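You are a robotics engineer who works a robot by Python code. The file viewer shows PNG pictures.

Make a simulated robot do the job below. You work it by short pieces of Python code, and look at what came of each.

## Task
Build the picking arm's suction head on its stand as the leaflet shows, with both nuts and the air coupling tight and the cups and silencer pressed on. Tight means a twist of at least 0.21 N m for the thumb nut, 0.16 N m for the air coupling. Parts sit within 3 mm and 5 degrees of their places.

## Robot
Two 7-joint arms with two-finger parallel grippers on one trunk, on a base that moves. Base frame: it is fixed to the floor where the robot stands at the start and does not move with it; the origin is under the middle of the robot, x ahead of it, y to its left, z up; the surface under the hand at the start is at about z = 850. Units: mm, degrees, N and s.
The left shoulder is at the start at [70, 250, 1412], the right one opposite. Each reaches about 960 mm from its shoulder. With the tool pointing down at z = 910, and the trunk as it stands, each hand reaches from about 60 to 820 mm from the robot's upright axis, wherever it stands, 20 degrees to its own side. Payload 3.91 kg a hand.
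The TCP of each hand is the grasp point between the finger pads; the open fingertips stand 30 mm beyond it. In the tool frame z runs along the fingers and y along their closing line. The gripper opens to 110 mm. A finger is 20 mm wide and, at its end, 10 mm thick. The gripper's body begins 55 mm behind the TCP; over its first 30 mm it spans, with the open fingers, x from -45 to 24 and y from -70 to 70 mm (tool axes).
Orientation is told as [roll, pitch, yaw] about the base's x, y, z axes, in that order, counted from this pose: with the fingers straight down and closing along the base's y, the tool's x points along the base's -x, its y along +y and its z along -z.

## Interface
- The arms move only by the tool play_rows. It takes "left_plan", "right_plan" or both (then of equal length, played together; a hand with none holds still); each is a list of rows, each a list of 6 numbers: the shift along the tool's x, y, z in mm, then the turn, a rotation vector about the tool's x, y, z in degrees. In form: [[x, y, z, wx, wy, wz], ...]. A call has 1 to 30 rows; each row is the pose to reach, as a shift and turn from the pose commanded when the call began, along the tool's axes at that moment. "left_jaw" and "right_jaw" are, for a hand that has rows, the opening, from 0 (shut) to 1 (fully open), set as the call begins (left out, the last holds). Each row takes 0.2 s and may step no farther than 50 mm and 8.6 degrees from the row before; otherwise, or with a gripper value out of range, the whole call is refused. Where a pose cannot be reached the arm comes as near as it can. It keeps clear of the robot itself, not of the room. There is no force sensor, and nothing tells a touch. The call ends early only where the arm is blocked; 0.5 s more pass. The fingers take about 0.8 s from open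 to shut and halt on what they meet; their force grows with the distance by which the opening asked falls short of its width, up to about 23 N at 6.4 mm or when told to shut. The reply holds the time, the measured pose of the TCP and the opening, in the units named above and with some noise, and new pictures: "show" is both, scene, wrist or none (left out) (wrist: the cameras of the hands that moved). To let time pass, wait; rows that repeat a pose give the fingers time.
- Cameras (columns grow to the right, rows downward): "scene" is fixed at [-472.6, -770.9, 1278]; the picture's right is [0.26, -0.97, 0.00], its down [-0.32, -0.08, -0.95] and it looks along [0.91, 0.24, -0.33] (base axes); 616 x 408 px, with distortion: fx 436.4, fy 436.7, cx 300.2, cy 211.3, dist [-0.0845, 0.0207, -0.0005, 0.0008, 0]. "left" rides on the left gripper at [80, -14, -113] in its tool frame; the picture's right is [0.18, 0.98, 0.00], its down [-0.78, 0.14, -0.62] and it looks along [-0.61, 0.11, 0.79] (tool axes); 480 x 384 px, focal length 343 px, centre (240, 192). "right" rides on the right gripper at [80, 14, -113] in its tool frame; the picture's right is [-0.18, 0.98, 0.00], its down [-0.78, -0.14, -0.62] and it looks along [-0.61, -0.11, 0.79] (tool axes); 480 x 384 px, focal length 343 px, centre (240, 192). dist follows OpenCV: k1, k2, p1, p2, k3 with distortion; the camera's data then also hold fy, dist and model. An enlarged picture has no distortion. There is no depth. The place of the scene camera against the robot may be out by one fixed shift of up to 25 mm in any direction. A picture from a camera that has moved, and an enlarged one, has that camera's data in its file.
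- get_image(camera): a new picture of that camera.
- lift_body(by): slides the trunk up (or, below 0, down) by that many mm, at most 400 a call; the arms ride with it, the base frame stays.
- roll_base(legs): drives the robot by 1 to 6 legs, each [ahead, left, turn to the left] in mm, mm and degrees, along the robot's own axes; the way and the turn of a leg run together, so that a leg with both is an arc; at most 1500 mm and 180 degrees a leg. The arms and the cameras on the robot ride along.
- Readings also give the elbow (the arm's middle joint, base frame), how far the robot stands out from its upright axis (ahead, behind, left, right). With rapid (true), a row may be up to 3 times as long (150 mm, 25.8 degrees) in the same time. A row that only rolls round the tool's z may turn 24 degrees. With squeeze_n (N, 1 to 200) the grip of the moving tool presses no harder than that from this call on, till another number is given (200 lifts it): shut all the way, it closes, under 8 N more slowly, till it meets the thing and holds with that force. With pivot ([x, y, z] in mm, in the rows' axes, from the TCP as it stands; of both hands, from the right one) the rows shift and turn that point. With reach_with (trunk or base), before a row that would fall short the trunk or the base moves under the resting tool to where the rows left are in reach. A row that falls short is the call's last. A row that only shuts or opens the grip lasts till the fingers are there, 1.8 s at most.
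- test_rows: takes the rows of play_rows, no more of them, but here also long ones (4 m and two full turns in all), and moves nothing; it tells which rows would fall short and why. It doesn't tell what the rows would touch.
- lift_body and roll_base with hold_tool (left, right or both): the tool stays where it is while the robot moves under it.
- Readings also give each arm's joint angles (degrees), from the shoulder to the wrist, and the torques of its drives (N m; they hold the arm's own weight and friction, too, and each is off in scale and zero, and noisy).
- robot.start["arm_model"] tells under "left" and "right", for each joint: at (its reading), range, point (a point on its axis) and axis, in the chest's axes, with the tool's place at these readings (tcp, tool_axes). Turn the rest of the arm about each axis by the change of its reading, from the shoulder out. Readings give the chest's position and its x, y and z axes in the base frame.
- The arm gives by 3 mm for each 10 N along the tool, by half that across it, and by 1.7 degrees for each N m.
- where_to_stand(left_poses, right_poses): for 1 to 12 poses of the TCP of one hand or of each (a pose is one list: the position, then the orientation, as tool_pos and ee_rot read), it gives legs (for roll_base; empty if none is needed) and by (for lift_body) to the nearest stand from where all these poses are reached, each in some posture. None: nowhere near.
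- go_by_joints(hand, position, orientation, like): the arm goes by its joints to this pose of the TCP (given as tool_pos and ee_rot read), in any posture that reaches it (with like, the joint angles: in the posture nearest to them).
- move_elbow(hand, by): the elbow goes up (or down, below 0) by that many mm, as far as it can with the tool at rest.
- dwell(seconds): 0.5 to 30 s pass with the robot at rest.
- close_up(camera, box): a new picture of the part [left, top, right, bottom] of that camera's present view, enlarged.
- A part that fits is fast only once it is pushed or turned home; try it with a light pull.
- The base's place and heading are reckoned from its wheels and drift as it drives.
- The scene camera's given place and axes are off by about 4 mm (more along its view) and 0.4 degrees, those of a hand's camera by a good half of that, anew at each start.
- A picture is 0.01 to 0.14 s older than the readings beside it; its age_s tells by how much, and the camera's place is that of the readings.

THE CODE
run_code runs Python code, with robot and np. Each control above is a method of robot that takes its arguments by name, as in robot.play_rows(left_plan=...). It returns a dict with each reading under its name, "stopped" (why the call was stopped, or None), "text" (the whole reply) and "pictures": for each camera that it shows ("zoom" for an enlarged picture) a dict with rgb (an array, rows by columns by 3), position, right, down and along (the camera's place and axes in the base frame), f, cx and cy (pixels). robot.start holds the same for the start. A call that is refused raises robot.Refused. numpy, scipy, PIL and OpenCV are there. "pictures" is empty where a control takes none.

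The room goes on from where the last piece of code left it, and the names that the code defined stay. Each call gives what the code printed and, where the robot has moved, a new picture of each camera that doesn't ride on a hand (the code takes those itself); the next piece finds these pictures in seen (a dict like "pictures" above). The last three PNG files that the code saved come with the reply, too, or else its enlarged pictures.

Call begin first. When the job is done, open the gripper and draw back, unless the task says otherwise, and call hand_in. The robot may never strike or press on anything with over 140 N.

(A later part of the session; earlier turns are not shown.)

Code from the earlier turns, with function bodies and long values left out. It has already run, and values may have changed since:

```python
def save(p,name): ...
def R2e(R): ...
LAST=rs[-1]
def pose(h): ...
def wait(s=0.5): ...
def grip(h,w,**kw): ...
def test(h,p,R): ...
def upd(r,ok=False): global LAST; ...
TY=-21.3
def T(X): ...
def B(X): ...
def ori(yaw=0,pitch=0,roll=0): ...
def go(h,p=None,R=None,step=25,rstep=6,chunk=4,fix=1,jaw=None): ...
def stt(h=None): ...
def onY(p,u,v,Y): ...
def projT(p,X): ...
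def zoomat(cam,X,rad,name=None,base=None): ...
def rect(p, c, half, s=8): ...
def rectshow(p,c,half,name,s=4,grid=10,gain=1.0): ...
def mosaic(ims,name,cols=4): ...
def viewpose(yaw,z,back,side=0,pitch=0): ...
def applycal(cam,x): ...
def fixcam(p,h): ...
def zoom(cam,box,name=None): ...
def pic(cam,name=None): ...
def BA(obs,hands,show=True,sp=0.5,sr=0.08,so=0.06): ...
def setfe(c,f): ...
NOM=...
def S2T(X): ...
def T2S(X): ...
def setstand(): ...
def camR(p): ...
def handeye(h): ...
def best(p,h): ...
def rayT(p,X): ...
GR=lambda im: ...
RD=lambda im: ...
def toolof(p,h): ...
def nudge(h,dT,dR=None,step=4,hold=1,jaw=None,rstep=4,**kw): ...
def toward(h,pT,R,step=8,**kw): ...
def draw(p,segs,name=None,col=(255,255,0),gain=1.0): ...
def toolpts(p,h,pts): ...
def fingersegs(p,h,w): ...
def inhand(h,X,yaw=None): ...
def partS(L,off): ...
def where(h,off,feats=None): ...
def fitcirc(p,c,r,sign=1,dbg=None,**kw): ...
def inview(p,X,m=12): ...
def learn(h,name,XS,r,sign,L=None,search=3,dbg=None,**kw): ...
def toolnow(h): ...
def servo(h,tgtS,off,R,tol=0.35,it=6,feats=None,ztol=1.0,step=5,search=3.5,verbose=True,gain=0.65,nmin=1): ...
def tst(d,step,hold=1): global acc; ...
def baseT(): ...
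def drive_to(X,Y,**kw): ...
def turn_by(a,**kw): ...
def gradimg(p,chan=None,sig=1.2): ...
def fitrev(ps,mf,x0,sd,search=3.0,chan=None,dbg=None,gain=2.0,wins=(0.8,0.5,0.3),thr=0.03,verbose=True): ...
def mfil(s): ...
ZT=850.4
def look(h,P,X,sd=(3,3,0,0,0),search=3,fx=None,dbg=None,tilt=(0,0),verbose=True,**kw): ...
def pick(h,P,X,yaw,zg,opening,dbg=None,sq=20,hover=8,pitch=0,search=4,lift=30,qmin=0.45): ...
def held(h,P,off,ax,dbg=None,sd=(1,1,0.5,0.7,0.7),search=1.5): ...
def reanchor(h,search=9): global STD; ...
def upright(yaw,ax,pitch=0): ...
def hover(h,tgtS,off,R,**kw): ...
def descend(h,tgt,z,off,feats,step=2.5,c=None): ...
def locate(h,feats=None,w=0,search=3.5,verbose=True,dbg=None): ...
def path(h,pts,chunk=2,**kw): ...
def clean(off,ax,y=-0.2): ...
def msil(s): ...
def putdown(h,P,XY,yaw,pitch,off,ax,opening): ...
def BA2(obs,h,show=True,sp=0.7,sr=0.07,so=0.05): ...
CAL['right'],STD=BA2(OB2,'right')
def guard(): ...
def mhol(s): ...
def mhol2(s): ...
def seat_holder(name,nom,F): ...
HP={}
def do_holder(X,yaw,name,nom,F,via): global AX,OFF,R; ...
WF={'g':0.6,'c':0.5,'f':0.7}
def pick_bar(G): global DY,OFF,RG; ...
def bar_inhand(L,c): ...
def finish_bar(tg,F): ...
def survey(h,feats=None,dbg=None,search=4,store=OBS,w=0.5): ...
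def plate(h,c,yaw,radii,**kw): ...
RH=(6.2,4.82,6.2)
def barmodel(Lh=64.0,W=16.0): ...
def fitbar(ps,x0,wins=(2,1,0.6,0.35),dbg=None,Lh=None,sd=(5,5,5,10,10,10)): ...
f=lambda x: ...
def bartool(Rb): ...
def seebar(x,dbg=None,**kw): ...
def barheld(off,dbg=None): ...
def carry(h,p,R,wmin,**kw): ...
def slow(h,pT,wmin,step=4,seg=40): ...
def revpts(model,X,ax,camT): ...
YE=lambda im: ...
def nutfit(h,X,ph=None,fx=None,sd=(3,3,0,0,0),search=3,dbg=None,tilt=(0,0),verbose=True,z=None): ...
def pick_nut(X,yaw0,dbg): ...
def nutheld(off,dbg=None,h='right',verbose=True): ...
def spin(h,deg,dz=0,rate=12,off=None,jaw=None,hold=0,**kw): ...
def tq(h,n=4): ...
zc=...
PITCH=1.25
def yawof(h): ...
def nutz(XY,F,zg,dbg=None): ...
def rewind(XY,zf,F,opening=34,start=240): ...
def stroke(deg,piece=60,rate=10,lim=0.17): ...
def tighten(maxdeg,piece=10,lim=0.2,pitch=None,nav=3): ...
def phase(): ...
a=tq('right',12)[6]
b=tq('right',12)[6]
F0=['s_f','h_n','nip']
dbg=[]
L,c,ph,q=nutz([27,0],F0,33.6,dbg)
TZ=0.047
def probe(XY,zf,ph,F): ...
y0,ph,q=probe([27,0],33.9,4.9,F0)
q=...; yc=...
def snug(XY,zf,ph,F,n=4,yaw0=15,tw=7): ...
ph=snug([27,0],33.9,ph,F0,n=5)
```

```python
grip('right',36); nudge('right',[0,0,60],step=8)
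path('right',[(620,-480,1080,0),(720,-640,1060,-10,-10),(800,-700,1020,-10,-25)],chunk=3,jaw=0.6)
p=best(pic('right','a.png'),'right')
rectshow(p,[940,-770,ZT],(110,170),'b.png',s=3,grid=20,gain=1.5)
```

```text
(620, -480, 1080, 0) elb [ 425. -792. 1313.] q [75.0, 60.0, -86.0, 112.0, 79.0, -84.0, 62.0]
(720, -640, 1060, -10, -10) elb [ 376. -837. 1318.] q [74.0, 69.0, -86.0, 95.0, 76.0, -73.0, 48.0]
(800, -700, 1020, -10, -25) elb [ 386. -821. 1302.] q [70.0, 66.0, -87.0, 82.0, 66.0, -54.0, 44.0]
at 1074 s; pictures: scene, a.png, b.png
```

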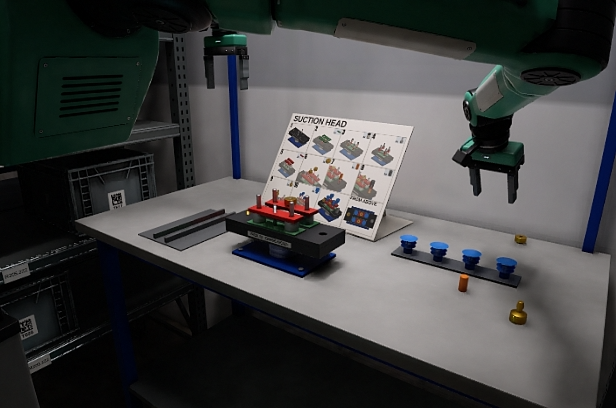

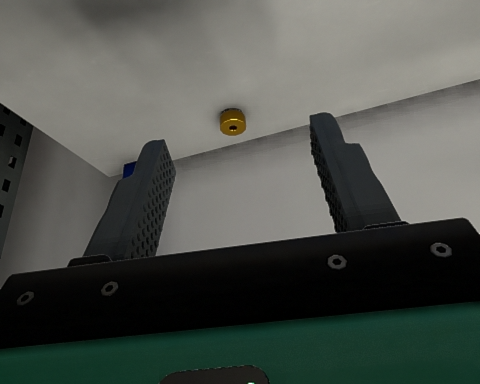

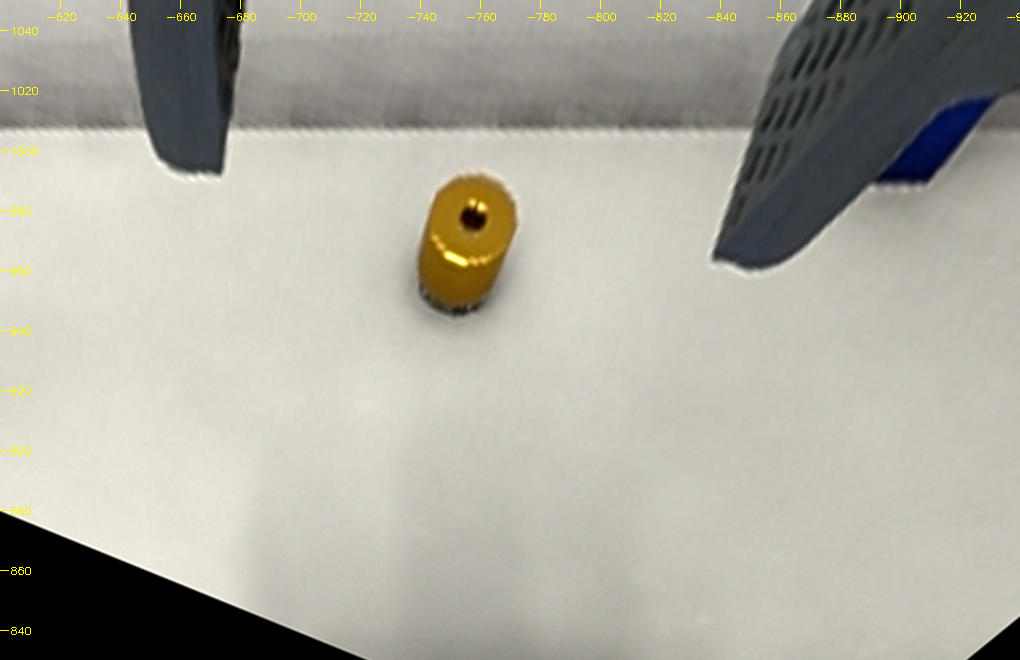

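```python
upd(robot.lift_body(by=-160,hold_tool='both')); stt(); guard(); print(LAST['chest position'])
for pit in (-25,-30,-35):
    R=ori(-15,pit); print(pit,test('right',B(np.array([956,-752,ZT+7])-T(R[:,2])*30),R))
x,q,tp,tR=nutfit('right',[956,-752,ZT],search=7)
```

```text
left T [ 691.93  -40.09 1230.4 ] [-0.2  0.1  0.5] w 110.1 q [102.7, 21.6, -77.6, 72.0, -83.6, 109.4, -136.6] elbT [ 420.  186. 1294.]
right T [ 800.17 -700.92 1022.  ] [ -0.3 -24.9  -9.9] w 66.0 q [82.3, 69.7, -81.3, 87.0, 71.5, -71.4, 39.2] elbT [ 378. -836. 1189.]
[-43.6, -266.4, 1207.9]
-25 every row is in reach
-30 every row is in reach
-35 every row is in reach
nut [ 956.54 -751.41  850.4     0.      0.     21.88] q [1.   0.45 0.68] rel [ 156.75  -50.69 -171.82]
at 1077 s; pictures: scene, 3348_zoom.png
```

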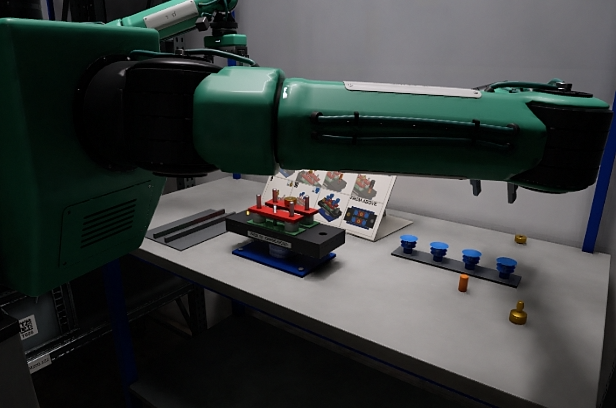

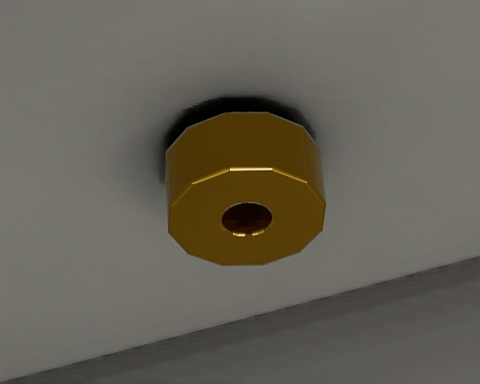

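```python
yaw=x[5]+15-60; R=ori(yaw,-28); back=-T(R[:,2])*30+T(ori(yaw)[:,0])*-2
go('right',B(x[:3]+[-30,10,70]+back),R,chunk=2,fix=0,jaw=40/110,step=20); stt('right')
go('right',B(x[:3]+[0,0,30]+back),R,chunk=2,fix=0,step=15); stt('right')
dbg=[]; x,q,tp,tR=nutfit('right',x,x[5],dbg=dbg)
nudge('right',x[:3]+[0,0,7.5]+back-tp,R@tR.T,step=4)
x,q,tp,tR=nutfit('right',x,x[5],dbg=dbg); print('err',x[:3]+[0,0,7.5]+back-tp); stt('right')
e=x[:3]+[0,0,7.5]+back-tp
if np.linalg.norm(e)>1.5: nudge('right',e*0.8)
grip('right',0,squeeze_n=200); wait(0.5); print('width',LAST['right_width'])
x,q,tp,tR=nutfit('right',x,x[5],sd=(3,3,0.7,0,0),search=2); off=tR.T@B(x[:3]-tp); ax=tR.T@np.array([0,0,1.])
nudge('right',[0,0,25],step=4)
x,q,tp,tR=nutfit('right',x[:3]+[0,0,25],x[5],sd=(3,3,1,0.5,0.5),search=2,dbg=dbg); print(off,tR.T@B(x[:3]-tp))
mosaic(dbg,'a.png',3)
```

```text
right T [ 918.56 -735.9   945.5 ] [  0.1 -27.9 -23.2] w 39.9 q [77.3, 52.0, -80.7, 54.0, 66.6, -62.0, 39.8] elbT [ 466. -753. 1156.]
right T [ 944.78 -745.32  907.  ] [  0.1 -28.  -23.2] w 39.9 q [74.9, 44.6, -79.1, 38.7, 68.6, -56.9, 31.9] elbT [ 492. -712. 1135.]
nut [ 957.76 -750.83  850.4     0.      0.     20.99] q [0.84 0.25 0.94] rel [ 12.63  -5.68 -56.6 ]
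nut [ 957.59 -751.17  850.4     0.      0.     20.75] q [0.96 0.2  0.82] rel [ 11.65  -4.42 -32.91]
err [0.54 0.32 1.08]
right T [ 946.73 -747.03  883.2 ] [  0.1 -28.  -23.3] w 39.9 q [73.0, 43.1, -78.4, 35.8, 68.7, -54.8, 30.8] elbT [ 497. -704. 1120.]
width 27.1
nut [ 958.04 -750.8   850.82    0.      0.     21.55] q [0.92 0.   0.72] rel [ 12.24  -5.08 -33.01]
nut [ 957.05 -750.52  877.27    0.37    0.03   22.73] q [1.   0.9  0.61] rel [ 10.82  -4.33 -32.21]
[ 3.6   0.26 35.39] [ 4.62  0.41 33.94]
at 1088 s; pictures: scene, a.png
```

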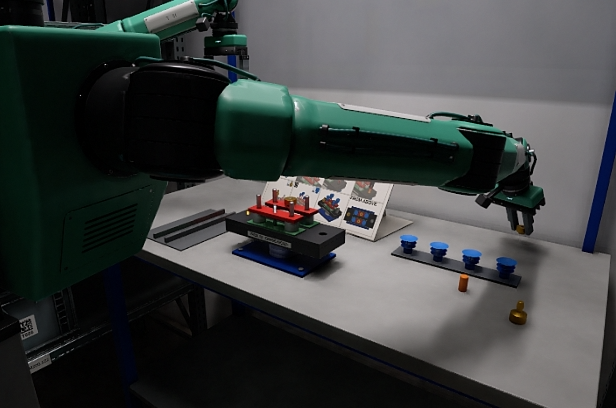

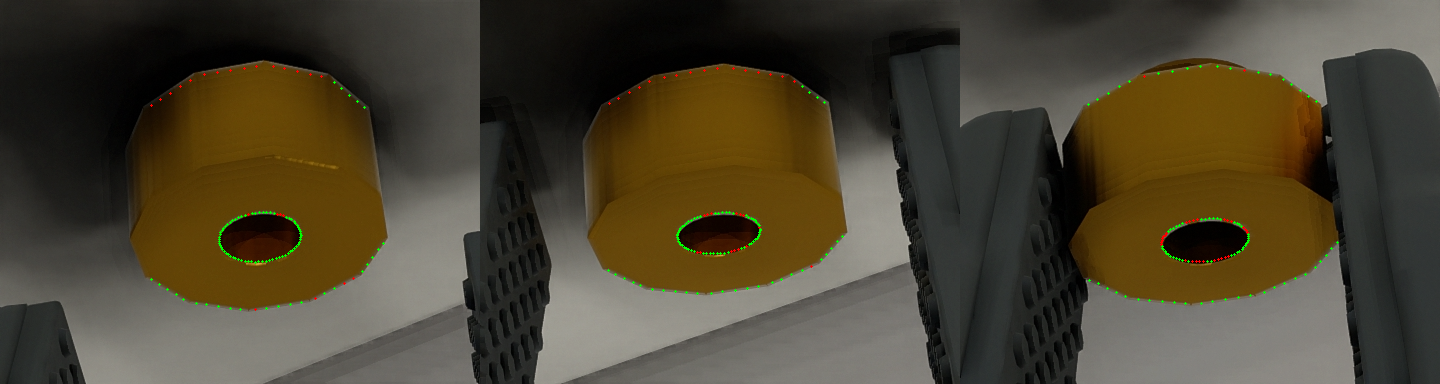

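```python
slow('right',[900,-725,980],24,step=8,seg=60); stt('right')
slow('right',[800,-680,1010],24,step=8,seg=60); stt('right')
upd(robot.lift_body(by=160,hold_tool='both')); stt(); guard()
slow('right',[630,-590,980],24,step=8,seg=60)
Rp=ori(-8,-28); go('right',B([620,-585,905]),Rp,step=8,rstep=3,chunk=6,fix=0); stt('right')
tp,tR=toolnow('right'); foot=tp+T(tR@off); nudge('right',[0,0,ZT+0.5-foot[2]],Rp@tR.T,step=3)
tp,tR=toolnow('right'); foot=tp+T(tR@off); print(foot)
if foot[2]>ZT+1.2: nudge('right',[0,0,ZT+0.3-foot[2]])
grip('right',40); wait(0.5); nudge('right',[0,0,35],step=8)
path('right',[(foot[0]-10,foot[1],935,0,0)])
dbg=[]; OFF=pick_nut([foot[0],foot[1],ZT],0,dbg); mosaic(dbg,'a.png',3)
```

```text
right T [ 899.6  -723.87  980.5 ] [ -0.4 -27.6 -22.5] w 27.1 q [81.3, 55.6, -82.5, 62.1, 66.7, -66.8, 42.9] elbT [ 454. -771. 1169.]
right T [ 800.52 -679.53 1010.4 ] [ -0.4 -27.6 -22.7] w 27.1 q [81.2, 67.4, -81.8, 90.3, 63.0, -74.8, 58.3] elbT [ 391. -827. 1180.]
left T [ 692.79  -39.55 1227.6 ] [-0.1  0.1  0.5] w 110.1 q [90.8, 25.5, -82.4, 80.8, -90.6, 97.7, -134.0] elbT [ 415.  207. 1371.]
right T [ 800.24 -679.64 1008.5 ] [ -0.4 -27.7 -22.5] w 27.1 q [69.7, 63.4, -88.6, 83.9, 55.9, -58.3, 65.4] elbT [ 404. -809. 1297.]
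right T [ 620.47 -583.58  902.  ] [ -0.3 -28.2  -7.9] w 27.1 q [55.4, 68.6, -96.5, 110.5, 28.1, -53.7, 87.1] elbT [ 356. -836. 1268.]
[ 633.45 -586.65  852.15]
(np.float64(623.4527696844814), np.float64(-586.6534219674106), 935, 0, 0) elb [ 386. -822. 1294.] q [66.0, 66.0, -97.0, 101.0, 74.0, -64.0, 49.0]
nut [ 634.46 -587.21  850.4     0.      0.      6.11] q [1.   1.   0.56] rel [ 11.42  -1.49 -85.03]
nut [ 633.56 -586.99  850.4     0.      0.      5.97] q [1.   1.   0.72] rel [  0.56   0.31 -55.5 ]
nut [ 633.73 -586.83  850.4     0.      0.      6.05] q [1.   1.   0.81] rel [  0.29   0.8  -34.42]
nut [ 633.82 -586.71  850.4     0.      0.      6.04] q [1.   1.   0.81] rel [  0.42   1.01 -34.39]
nut [ 633.47 -586.19  850.4     0.      0.      6.05] q [1.   1.   0.81] rel [  0.79  -0.43 -35.35]
width 27.2
nut [ 634.28 -586.55  850.61    0.      0.      6.32] q [0.97 1.   0.81] rel [  0.22   0.14 -34.31]
nut held [-0.08  0.25 34.4 ] was [-0.04  0.3  34.31] phase err -0.0 tilt [ 0.21 -0.06] q [0.93 1.   0.79]
at 1122 s; pictures: scene, a.png
```

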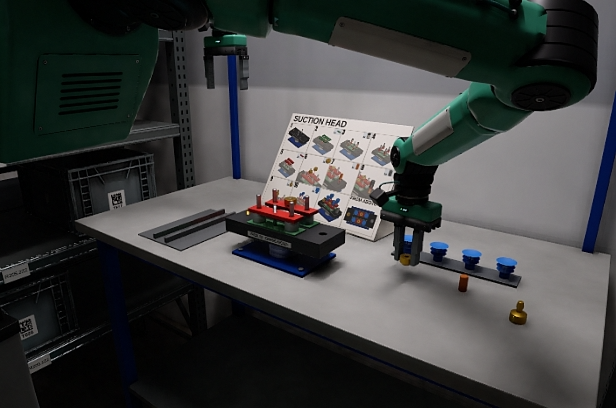

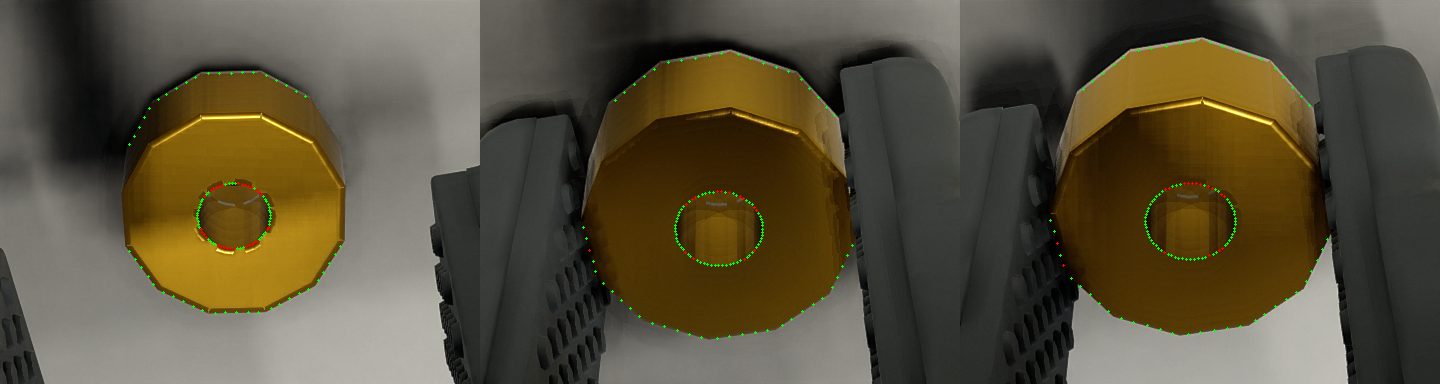

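```python
slow('right',[625,-570,1042],24,step=8,seg=64); slow('right',S2T([-27,0,112]),24,step=8,seg=64)
y=yawof('right'); spin('right',-(180-y),rate=8); stt('right')
RN=ori(180+STD[3]); go('right',B(S2T([-27,0,66]))-RN@OFF,RN,step=6,fix=0)
F=['h_n','nip']; OFF=nutheld(OFF)
L=servo('right',[-27,0,52.5],OFF,RN,feats=F,tol=0.35,it=7,nmin=2,step=3)
pic('right','a.png'); zoom('scene',[245,175,315,222],'b.png');
zc=L['c'][2]; c=L['c']
for i in range(9):
    e=(S2T([-27,0,0])-S2T([c[0],c[1],0]))*0.4
    nudge('right',[e[0],e[1],-2],step=1); zc-=2
    L=locate('right',F,verbose=False); c=partS(L,OFF)
    print('cmd %.1f'%zc,c,'lag %.1f'%(c[2]-zc),LAST['right_joint torques'])
    if c[2]-zc>1.8: break
o2=nutheld(OFF); zoom('scene',[245,175,315,222],'c.png');
```

```text
right T [ 535.77 -324.23 1040.8 ] [  0.3  -0.1 179.7] w 27.2 q [87.2, 39.3, -107.7, 118.6, 78.3, -74.3, -88.6] elbT [ 518. -678. 1343.]
nut held [-0.29  0.22 34.58] was [-0.08  0.25 34.4 ] phase err 0.2 tilt [-0.11  0.02] q [0.13 0.9  0.94]
 part [-26.46   0.11  66.5 ] rot err [-0.12  0.15 -0.4 ] ['nip'] maxerr 0.00
Traceback (most recent call last):
  File "code122", line 6, in <module>
    L=servo('right',[-27,0,52.5],OFF,RN,feats=F,tol=0.35,it=7,nmin=2,step=3)
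  File "code44", line 8, in servo
    if L['n']<nmin or L['err'].max()>0.3: raise Stop('poor fix')
                                          ^^^^^^^^^^^^^^^^^^^^^^
Stop: poor fix
at 1142 s; pictures: scene, 3425_zoom.png, 3427_zoom.png
```

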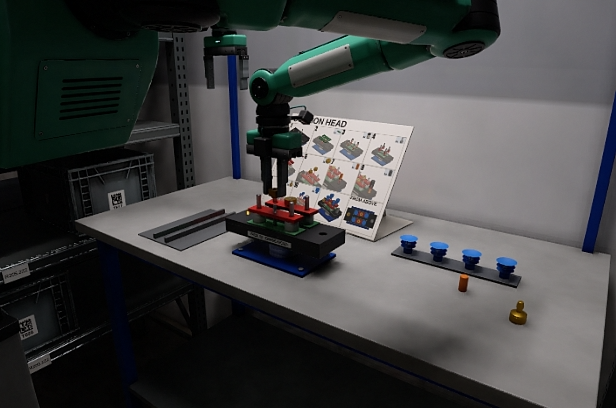

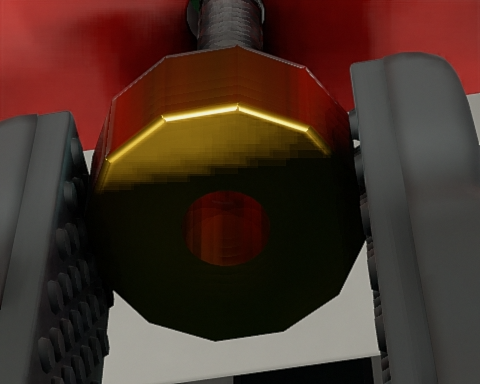

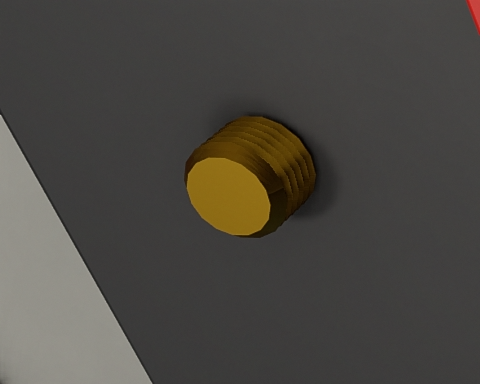

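```python
spin('right',180,rate=8); RN=ori(STD[3]); OFF=nutheld(OFF)
L=servo('right',[-27,0,52.5],OFF,RN,feats=F,tol=0.35,it=7,nmin=2,step=3)
pic('right','a.png'); zoom('scene',[245,175,315,222],'b.png');
zc=L['c'][2]; c=L['c']
for i in range(9):
    e=(S2T([-27,0,0])-S2T([c[0],c[1],0]))*0.4
    nudge('right',[e[0],e[1],-2],step=1); zc-=2
    L=locate('right',F,verbose=False); c=partS(L,OFF)
    print('cmd %.1f'%zc,c,'lag %.1f'%(c[2]-zc),LAST['right_joint torques'])
    if c[2]-zc>1.8: break
o2=nutheld(OFF); zoom('scene',[245,175,315,222],'c.png');
```

```text
nut held [-0.38  0.19 34.75] was [-0.29  0.22 34.58] phase err 0.1 tilt [ 0.08 -0.01] q [0.33 0.9  0.94]
 part [-25.62   0.76  66.25] rot err [-0.14  0.27 -0.15] ['h_n', 'nip'] maxerr 0.00
 part [-27.05  -0.31  52.51] rot err [-0.21  0.26 -0.39] ['h_n', 'nip'] maxerr 0.04
 part [-27.16  -0.3   52.12] rot err [ 0.13 -0.19  0.17] ['h_n', 'nip'] maxerr 0.00
cmd 50.1 [-27.66  -0.18  51.19] lag 1.1 [18.95, 1.85, 9.57, 2.87, -0.1, -0.02, 0.04]
cmd 48.1 [-26.93  -0.1   48.17] lag 0.0 [19.17, 1.97, 9.24, 3.06, -0.12, 0.02, 0.05]
cmd 46.1 [-26.85   0.23  46.16] lag 0.0 [18.95, 1.36, 9.11, 3.39, -0.01, 0.02, 0.09]
cmd 44.1 [-26.56   0.78  44.09] lag -0.0 [18.76, 1.96, 8.99, 3.21, 0.09, 0.11, 0.04]
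cmd 42.1 [-26.73   0.4   42.13] lag 0.0 [18.68, 1.41, 9.17, 3.4, 0.15, 0.19, -0.02]
cmd 40.1 [-26.71   0.15  40.39] lag 0.3 [18.36, 2.06, 9.72, 3.45, 0.11, 0.18, -0.01]
cmd 38.1 [-26.62  -0.1   38.72] lag 0.6 [17.58, 0.13, 8.53, 3.72, 0.3, 0.43, 0.0]
cmd 36.1 [-26.63  -0.1   38.7 ] lag 2.6 [15.15, -0.4, 6.86, 3.16, 0.52, 0.55, 0.05]
nut held [-0.19  0.29 34.42] was [-0.38  0.19 34.75] phase err -0.5 tilt [ 0.13 -0.05] q [0.97 0.55 0.99]
at 1156 s; pictures: scene, a.png, b.png, c.png
```

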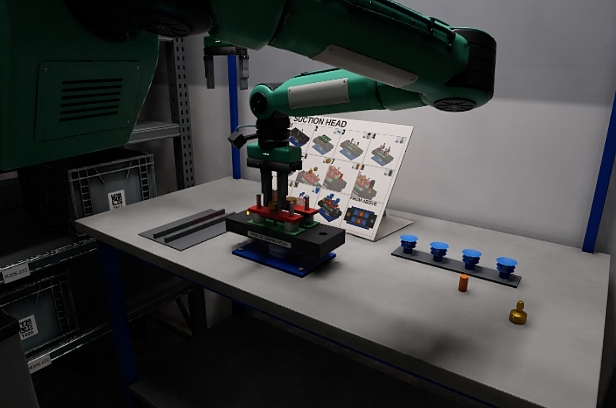

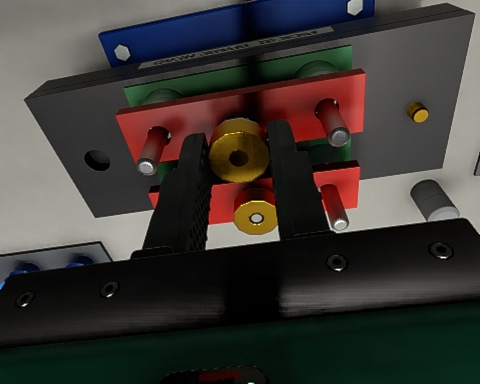

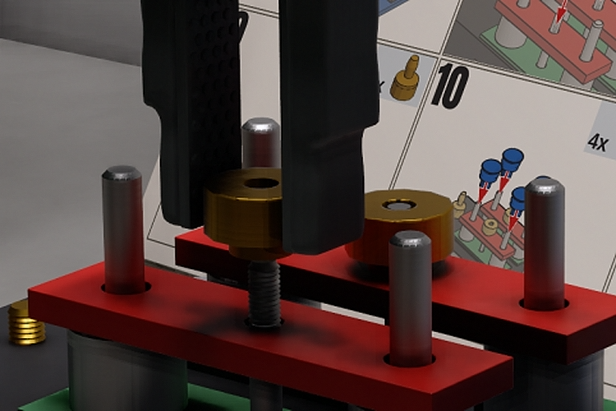

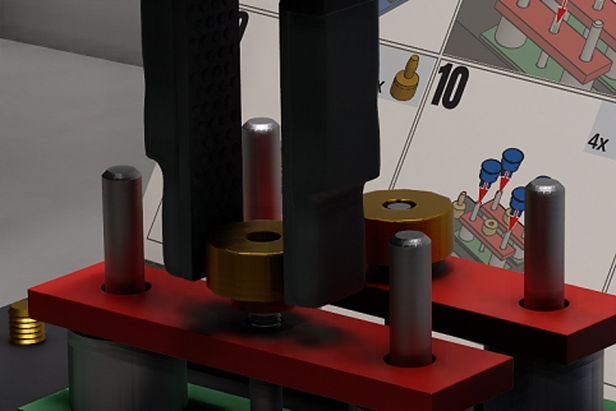

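```python
OFF=(OFF+o2)/2
spin('right',60,dz=0.0,rate=6,off=OFF); nudge('right',[0,0,2.2],step=1)
def rewind0(XY,zf,F,opening=34,start=240,zg=35.0):
    grip('right',opening)
    y=yawof('right'); y=y if y<100 else y-360
    spin('right',y,rate=12)
    L=servo('right',XY+[zf],np.array([0,0.2,zg]),ori(STD[3]),feats=F,tol=0.45,it=3,nmin=2,step=2,verbose=False); print(' centred',L['c'])
    spin('right',-start,rate=16)
    grip('right',0,squeeze_n=200); wait(0.5); print(' width',LAST['right_width'],'yaw',round(yawof('right'),1),'q7',LAST['right_joint angles'][6])
zf=38.5; XY=[-27,0]
for k in range(4):
    rewind0(XY,zf,F)
    if k==0: nudge('right',[0,0,-1.5],step=1)
    if stroke(240,lim=0.24): break
    zf-=PITCH*240/360
    dbg=[]; L,c,ph,q=nutz(XY,F,zf,dbg); print('nut at',c,'expected',zf,'ph',ph,q,'tool',T2S(L['pT']))
    if k==0: nudge('right',[0,0,1.2],step=1)
    if stroke(60,lim=0.24): break
    zf=c[2]-PITCH*60/360
mosaic(dbg,'a.png'); zoom('scene',[245,175,315,222],'c.png');
```

```text
centred [-26.68  -0.22  37.57]
 width 26.1 yaw -120.1 q7 -147.0
 stroke [(179.8, 0.15, 26.1), (119.7, -0.02, 26.1), (60.0, 0.07, 26.1), (-0.2, 0.08, 26.1)]
nut at [-26.94   0.03  38.3 ] expected 37.666666666666664 ph 13.518380286285424 [1.  0.6 0.9] tool [-26.74  -0.28  72.52]
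 stroke [(-60.1, 0.02, 26.1)]
 centred [-26.88   0.08  38.68]
 width 26.8 yaw -120.2 q7 -146.6
 stroke [(179.5, 0.03, 26.8), (119.7, 0.08, 26.6), (59.4, 0.08, 26.2), (-0.4, -0.01, 26.2)]
nut at [-26.96   0.03  37.24] expected 37.258198533156545 ph 22.23232357684532 [0.8  0.7  0.83] tool [-26.78  -0.2   72.24]
 stroke [(-60.5, -0.02, 26.2)]
 centred [-26.84   0.39  36.93]
 width 27.0 yaw -120.3 q7 -146.9
 stroke [(179.4, 0.06, 27.0), (119.4, 0.03, 27.0), (59.6, 0.08, 27.0), (-0.5, 0.11, 27.2)]
nut at [-26.96  -0.02  36.23] expected 36.200063785311 ph 24.656794422128222 [0.93 0.8  0.83] tool [-27.45  -0.28  71.16]
 stroke [(-60.6, 0.07, 27.1)]
 centred [-26.85   0.05  35.68]
 width 27.1 yaw -120.1 q7 -146.7
 stroke [(179.5, 0.08, 27.1), (119.8, 0.09, 27.1), (59.6, 0.01, 27.1), (-0.5, 0.07, 27.1)]
nut at [-26.97   0.01  35.21] expected 35.192178522561065 ph 24.9176254624342 [0.92 0.8  0.72] tool [-26.48  -0.42  70.13]
 stroke [(-60.3, 0.02, 26.8)]
at 1223 s; pictures: scene, a.png, c.png
```

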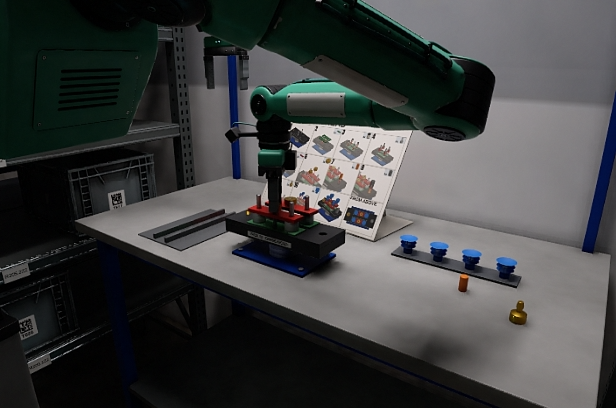

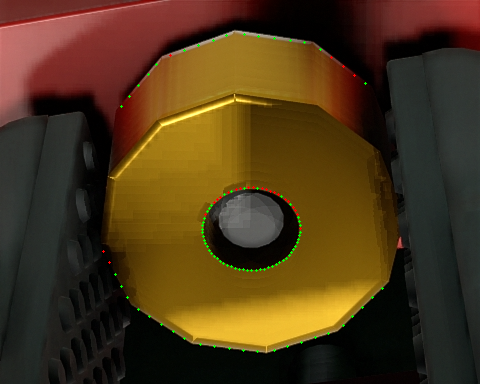

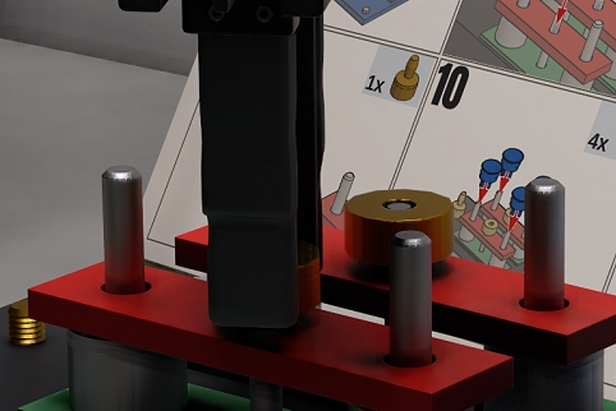

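```python
def tighten2(maxdeg,piece=20,pitch=None,lim=0.3):
    out=[]; n=0
    for i in range(int(round(maxdeg/piece))):
        spin('right',piece,dz=(pitch or PITCH)*piece/360*0.6,rate=7); t=LAST['right_joint torques'][6]-TZ
        out.append((round(yawof('right')),round(float(t),2),LAST['right_width']))
        if t>lim: n+=1
        if n>=2: break
    print(' tighten',out); return n>=2
for k in range(2):
    rewind0(XY,zf,F)
    hit=tighten2(240)
    if hit: break
    dbg=[]; L,c,ph,q=nutz(XY,F,zf-0.7,dbg); print('nut at',c,'ph',ph,q); zf=c[2]
    if tighten2(60): break
zoom('scene',[245,175,315,222],'c.png');
```

```text
centred [-27.51  -0.65  35.32]
 width 26.2 yaw -120.3 q7 -146.2
 tighten [(-140, 0.02, 26.2), (200, -0.05, 26.2), (180, 0.05, 26.2), (160, -0.06, 26.2), (140, -0.09, 26.2), (120, 0.02, 26.2), (100, 0.01, 26.2), (80, 0.0, 26.2), (60, 0.04, 26.2), (40, 0.13, 26.2), (20, 0.15, 26.2), (0, 0.03, 26.2)]
nut at [-26.99   0.    34.16] ph 24.742843638021903 [0.96 0.55 0.79]
 tighten [(-20, 0.23, 26.2), (-40, 0.26, 26.2), (-60, 0.29, 26.2)]
 centred [-26.73   0.21  35.03]
 width 26.9 yaw -120.6 q7 -146.7
 tighten [(-140, 0.31, 26.4), (200, 0.35, 26.4)]
at 1257 s; pictures: scene, c.png
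```

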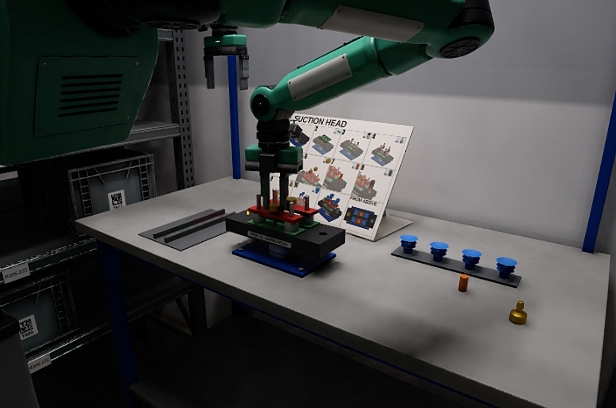

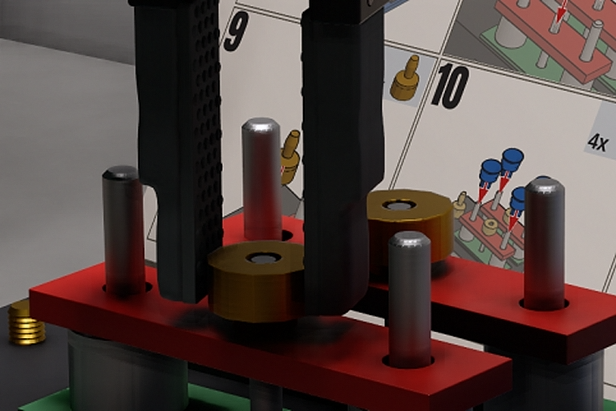

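```python
tighten2(20); grip('right',34)
y=yawof('right'); y=y if y>0 else y+360
spin('right',y-10,rate=12)
L=servo('right',XY+[33.8],np.array([0,0.2,34.7]),ori(10),feats=F,tol=0.45,it=3,nmin=2,step=2,verbose=False)
L,c,ph,q=nutz(XY,F,33.9); print('nut at',c,ph,q)
ph=snug(XY,33.9,ph,F,n=3,yaw0=5)
grip('right',36); nudge('right',[0,0,55],step=8)
go('right',*viewpose(0,1050,15,-10),fix=0,jaw=1)
for X in (-27,27):
    L,c,ph,q=nutz([X,0],F,33.9); print('nut at',c,ph,q)
dbg=[]
for X in (-27,27):
    G=plate('right',S2T([X,0,33.6]),STD[3],RH,fx=L['fix'],search=2.5); print(T2S(G[:3]),G[3]-STD[3])
pic('right','a.png'); zoom('scene',[240,180,330,240],'c.png');
```

```text
tighten [(180, 0.16, 27.1)]
nut at [-26.98   0.06  34.02] 20.91723494825602 [0.92 0.65 0.71]
twist T 0.20 give 0.07 nut advanced 0.2 w 27.1 [0.87 0.7  0.71]
twist T 0.21 give 0.15 nut advanced 0.4 w 27.3 [0.93 0.7  0.65]
twist T 0.18 give 0.01 nut advanced 0.0 w 27.1 [0.93 0.85 0.68]
nut at [-27.01   0.06  34.12] 19.499450835256248 [0.68 1.   0.76]
nut at [26.98  0.03 33.94] 2.4121809747380114 [0.92 0.45 0.56]
plate [ 534.31 -324.78  962.06   -1.54] n [-45, 45] res 0.00 r [6.23 6.22] q [0.71 0.73]
[-26.58   0.63  33.68] -1.347312995172745
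plate [ 587.98 -326.18  962.59   -1.8 ] n [-45, 45] res 0.00 r [6.18 6.35] q [0.71 0.65]
[27.09 -0.59 34.21] -1.6055147906345393
at 1279 s; pictures: scene, a.png, c.png
```

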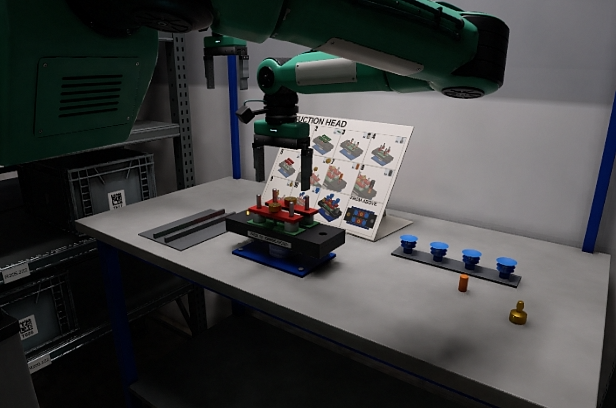

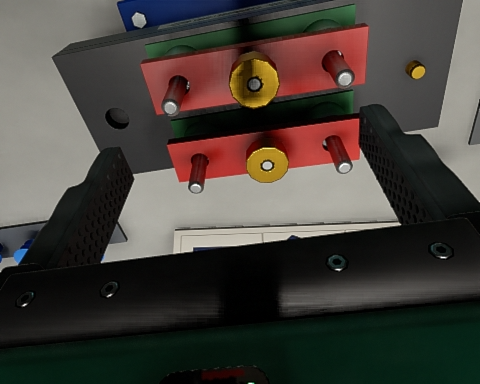

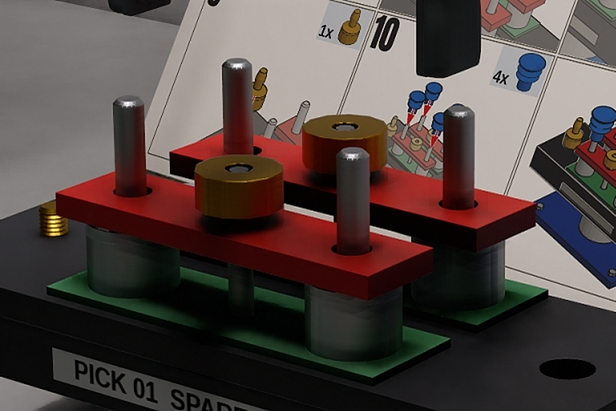

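```python
L=locate('right',F); z=L['fix'](zoomat('right',S2T([0,-105,-3]),14)); dbg=[]
x,q=fitrev(z,lambda s:[('c',s[0],0,(-180,180),1),('c',s[1],s[2],(125,235),-1)],list(S2T([0,-105,0]))+[0,0,8.7,8.45,-10],[.3,.3,0,0,0,.3,0.1,4],search=0,dbg=dbg,wins=(2.5,1.5,0.8,0.4),gain=3)
path('right',[(580,-480,1060,0),(625,-700,970,0)],chunk=3,jaw=34/110)
pO=best(zoomat('right',[636,-705,866],24),'right')
def mnoz(s):
    r,H,c=s
    return [('c',r,c,(-70,70),-1),('c',r,H-c,(105,255),-1),('c',r-c,H,(-180,180),0),('s',r,4,H-4,-1)]
x,q=fitrev(pO,mnoz,[636,-705,ZT,0,0,7.5,33,1.2],[4,4,0,0,0,1,4,0.5],search=5,dbg=dbg,chan=YE,wins=(2,1.2,0.8,0.5,0.3),gain=1.3)
mosaic(dbg,'a.png'); save(pO,'b.png'); zoom('scene',[440,265,490,298],'c.png');
```

```text
loc right ['h_n', 'nip'] maxerr 0.00 toolS [-15.1  -10.91 120.66] rot [-0.02 -0.14  0.01] true-read [-0.21  0.53 -0.06]
fit [ 560.52 -430.46  928.38    0.      0.      8.75    8.45   -9.37] q [0.92 1.  ]
(580, -480, 1060, 0) elb [ 409. -802. 1311.] q [74.0, 63.0, -89.0, 119.0, 77.0, -82.0, 67.0]
(625, -700, 970, 0) elb [ 327. -859. 1323.] q [67.0, 77.0, -93.0, 97.0, 81.0, -65.0, 32.0]
fit [ 634.7  -704.91  850.4     0.      0.      7.98   32.08    1.75] q [1.   1.   0.31 0.95]
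at 1285 s; pictures: scene, a.png, b.png, c.png
```

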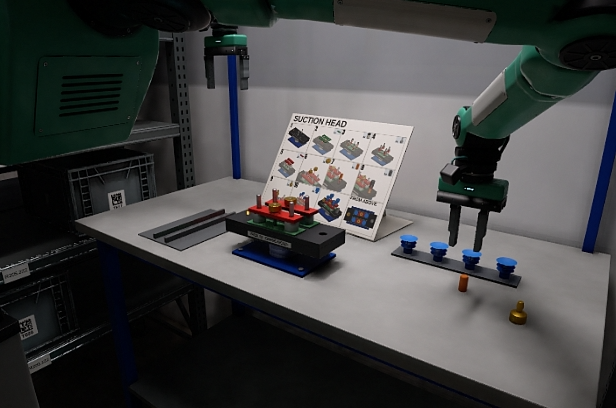

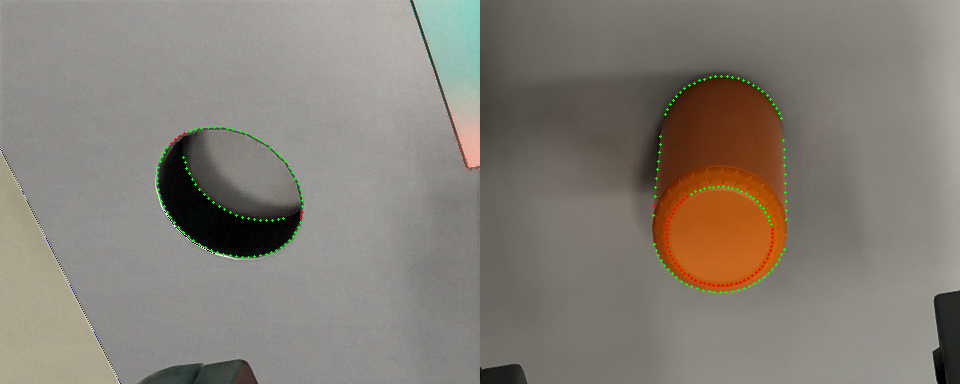

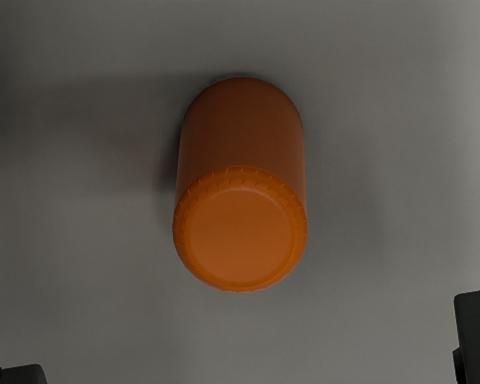

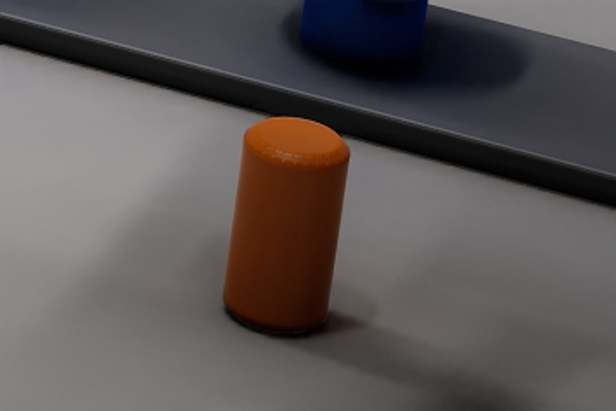

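```python
NOZ=dict(m=lambda s:[('c',7.98,1.6,(-70,70),-1),('c',7.98,30.45,(105,255),-1),('s',7.98,4,18,-1)],H=32,r=8,view=22,chan=YE)
NOZPOS=x[:3].copy()
path('right',[(590,-500,1060,0)],chunk=3,jaw=1)
OB3=[]
for k,X,y in (('r_fl',-25.5,45.6),('r_fr',-27.65,-44.4),('r_bl',28.35,44.4),('r_br',25.85,-45.6)): NOM[k]=[X,y,33.75,6.22,1]
setstand()
STEM=dict(m=lambda s:[('c',4.94,60.4,(100,260),0),('s',4.94,36,58,0),('c',4.94,60.4,(-80,80),0)],H=100,r=5,view=16)
RES={}
for a in [(0,1050,15,-10),(180,1050,15,-10),(0,1060,25,-30)]:
    go('right',*viewpose(*a),chunk=4,fix=0); L=locate('right',['h_n','nip','s_f','s_b'],w=0.5)
    for k in ('r_fl','r_fr','r_bl','r_br'):
        c,o=learn('right',None,NOM[k][:3],6.22,1,L,chan=RD,rtol=0.05,search=2); RES.setdefault(k,[]).append(c)
    for k in HP:
        x,q,_,_=look('right',STEM,S2T([HP[k][0],HP[k][1],3]),sd=(2,2,0,0,0),fx=L['fix'],search=2.5,verbose=False); RES.setdefault(k,[]).append(T2S(x[:3])); print('stem',k,T2S(x[:3]),q)
```

```text
(590, -500, 1060, 0) elb [ 402. -812. 1313.] q [74.0, 64.0, -89.0, 117.0, 77.0, -81.0, 63.0]
loc right ['h_n', 'nip', 's_f', 's_b'] maxerr 0.02 toolS [-17.56 -10.73 123.23] rot [0.26 0.22 0.3 ] true-read [-1.47 -1.28 -1.69]
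None [-25.59  45.54  33.75] r 6.21 q 0.72
None [-27.71 -44.41  33.75] r 6.23 q 0.74
None [28.64 44.44 33.75] r 6.36 q 0.69
None [ 26.1  -45.74  33.75] r 6.20 q 0.69
stem bl [27.52 45.31  3.  ] [0.91 1.   0.78]
stem br [ 26.38 -45.61   3.  ] [1.   1.   0.75]
stem fl [-26.64  45.22   3.  ] [0.91 0.95 0.78]
stem fr [-27.67 -45.04   3.  ] [0.97 0.95 0.66]
loc right ['h_n', 'nip', 's_f', 's_b'] maxerr 0.02 toolS [ 15.87  11.4  121.8 ] rot [  0.04  -0.18 179.92] true-read [ 0.15 -0.17  0.39]
None [-25.53  45.53  33.75] r 6.18 q 0.71
None [-27.67 -44.45  33.75] r 6.24 q 0.68
None [28.65 44.19 33.75] r 6.18 q 0.73
None [ 26.18 -45.73  33.75] r 6.20 q 0.70
stem bl [28.7  44.49  3.  ] [0.44 0.9  0.34]
stem br [ 26.34 -45.59   3.  ] [1.   0.95 0.59]
stem fl [-26.7   45.21   3.  ] [1.   0.95 0.88]
stem fr [-27.7  -45.01   3.  ] [1.   0.9  0.94]
loc right ['h_n', 'nip', 's_f', 's_b'] maxerr 0.02 toolS [-25.08 -31.06 130.92] rot [-0.18 -0.18  0.22] true-read [-0.68  0.15 -0.2 ]
None [-25.61  45.54  33.75] r 6.19 q 0.71
None [-27.77 -44.38  33.75] r 6.18 q 0.70
None [28.57 44.29 33.75] r 6.24 q 0.57
None [ 26.09 -45.74  33.75] r 6.19 q 0.72
stem bl [27.5  45.25  3.  ] [0.56 0.5  0.44]
stem br [ 26.37 -45.6    3.  ] [1.   0.95 0.84]
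stem fl [-26.62  45.22   3.  ] [0.97 0.9  0.78]
stem fr [-27.65 -45.02   3.  ] [1.   0.95 0.84]
at 1312 s; pictures: scene, 3851_zoom.png, 3853_zoom.png, 3855_zoom.png
```

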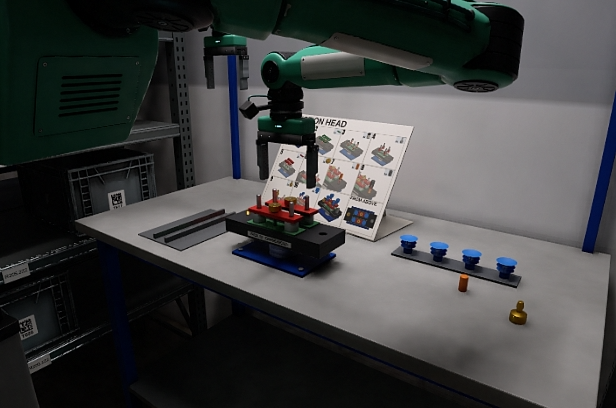

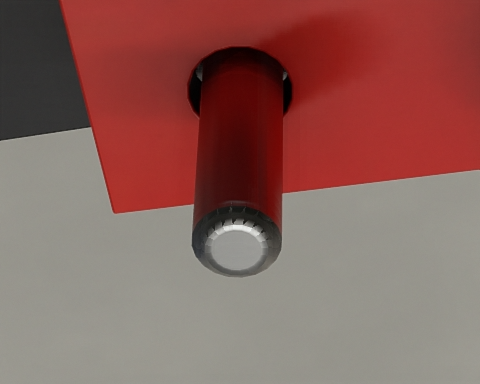

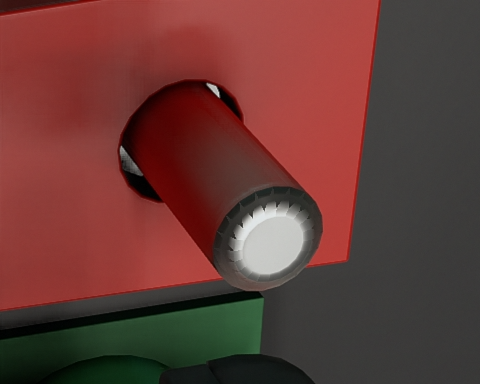

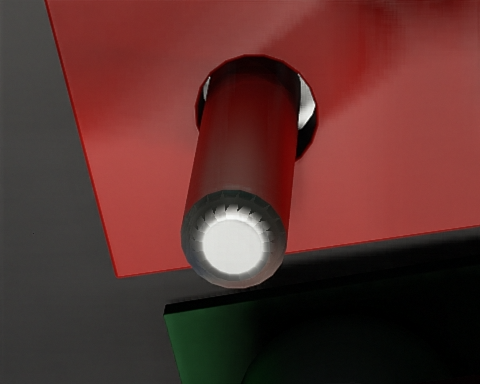

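```python
for k in ('r_fl','r_fr','r_bl','r_br'): NOM[k]=list(np.median(RES[k],0))+[6.2,1]
setstand(); WF['r']=1.0
SP={k:np.median(RES[k],0)[:2] for k in HP}; print(SP)
path('right',[(590,-500,1050,0),(630,-700,960,0)],chunk=3,jaw=30/110)
dbg=[]; off,ax,OFF,AX=pick('right',NOZ,NOZPOS,0,17,28,dbg=dbg,hover=8,lift=30,sq=200); mosaic(dbg,'b.png',3)
slow('right',[620,-660,1000],13,step=8,seg=64); slow('right',S2T([0,-115,85]),13,step=8,seg=64)
R=upright(0,ax); tg=[0,-105]
hover('right',tg+[14],OFF,R,step=8)
OFF,AX=held('right',NOZ,OFF,ax,sd=(1,1,0.5,0.4,0.4))
F=['r_fr','r_br','s_f','s_b']
L=servo('right',tg+[2.3],OFF,R,feats=F,tol=0.35,it=6,nmin=2,step=3)
zoomat('right',S2T(tg+[8]),20,'a.png')
L,c=descend('right',tg,-4,OFF,F,c=L['c'],step=1.5)
o2,a2=held('right',NOZ,OFF,AX); zoom('scene',[290,200,360,247],'c.png');
```

```text
{'bl': array([27.52, 45.25]), 'br': array([ 26.37, -45.6 ]), 'fl': array([-26.64,  45.22]), 'fr': array([-27.67, -45.02])}
(590, -500, 1050, 0) elb [ 401. -814. 1311.] q [73.0, 64.0, -89.0, 116.0, 76.0, -80.0, 63.0]
(630, -700, 960, 0) elb [ 332. -858. 1315.] q [64.0, 76.0, -91.0, 95.0, 80.0, -64.0, 32.0]
look [ 636.02 -704.09  850.4     0.      0.  ] q [0.96 0.87 1.  ] rel [  3.1   -1.23 -69.76]
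look [ 634.74 -704.81  850.4     0.      0.  ] q [1.   0.83 1.  ] rel [ -0.19  -0.27 -70.19]
look [ 636.03 -705.    850.4     0.      0.  ] q [1.  0.6 1. ] rel [ -0.34   0.23 -46.49]
width 14.5
look [ 635.87 -704.79  850.57    0.      0.  ] q [0.96 0.67 0.55] rel [  0.06   0.33 -46.66]
held off [-0.02  0.19 46.66] was [ 0.    0.12 46.66] tilt [-0.07 -0.18] q [0.96 0.43 0.4 ]
held off [ 0.12  0.15 46.48] was [-0.02  0.19 46.66] tilt [-0.3   0.27] q [0.96 0.7  0.5 ]
 part [   0.52 -105.68   14.39] rot err [-0.03 -0.22  0.06] ['r_fr', 'r_br'] maxerr 0.03
 part [   0.49 -106.53    3.06] rot err [ 0.07 -0.12  0.08] ['r_fr', 'r_br'] maxerr 0.02
 part [  -0.07 -105.06    2.31] rot err [ 0.1  -0.16  0.13] ['r_fr', 'r_br'] maxerr 0.03
 at [   0.49 -104.53   -3.41] rot [ 0.14  0.13 -0.12] ['r_fr', 'r_br'] err 0.04 read-true [ 0.28  0.62 -0.56]
held off [ 0.03  0.1  46.53] was [ 0.12  0.15 46.48] tilt [-0.16  0.33] q [0.68 0.8  0.5 ]
at 1339 s; pictures: scene, b.png, a.png, c.png
```

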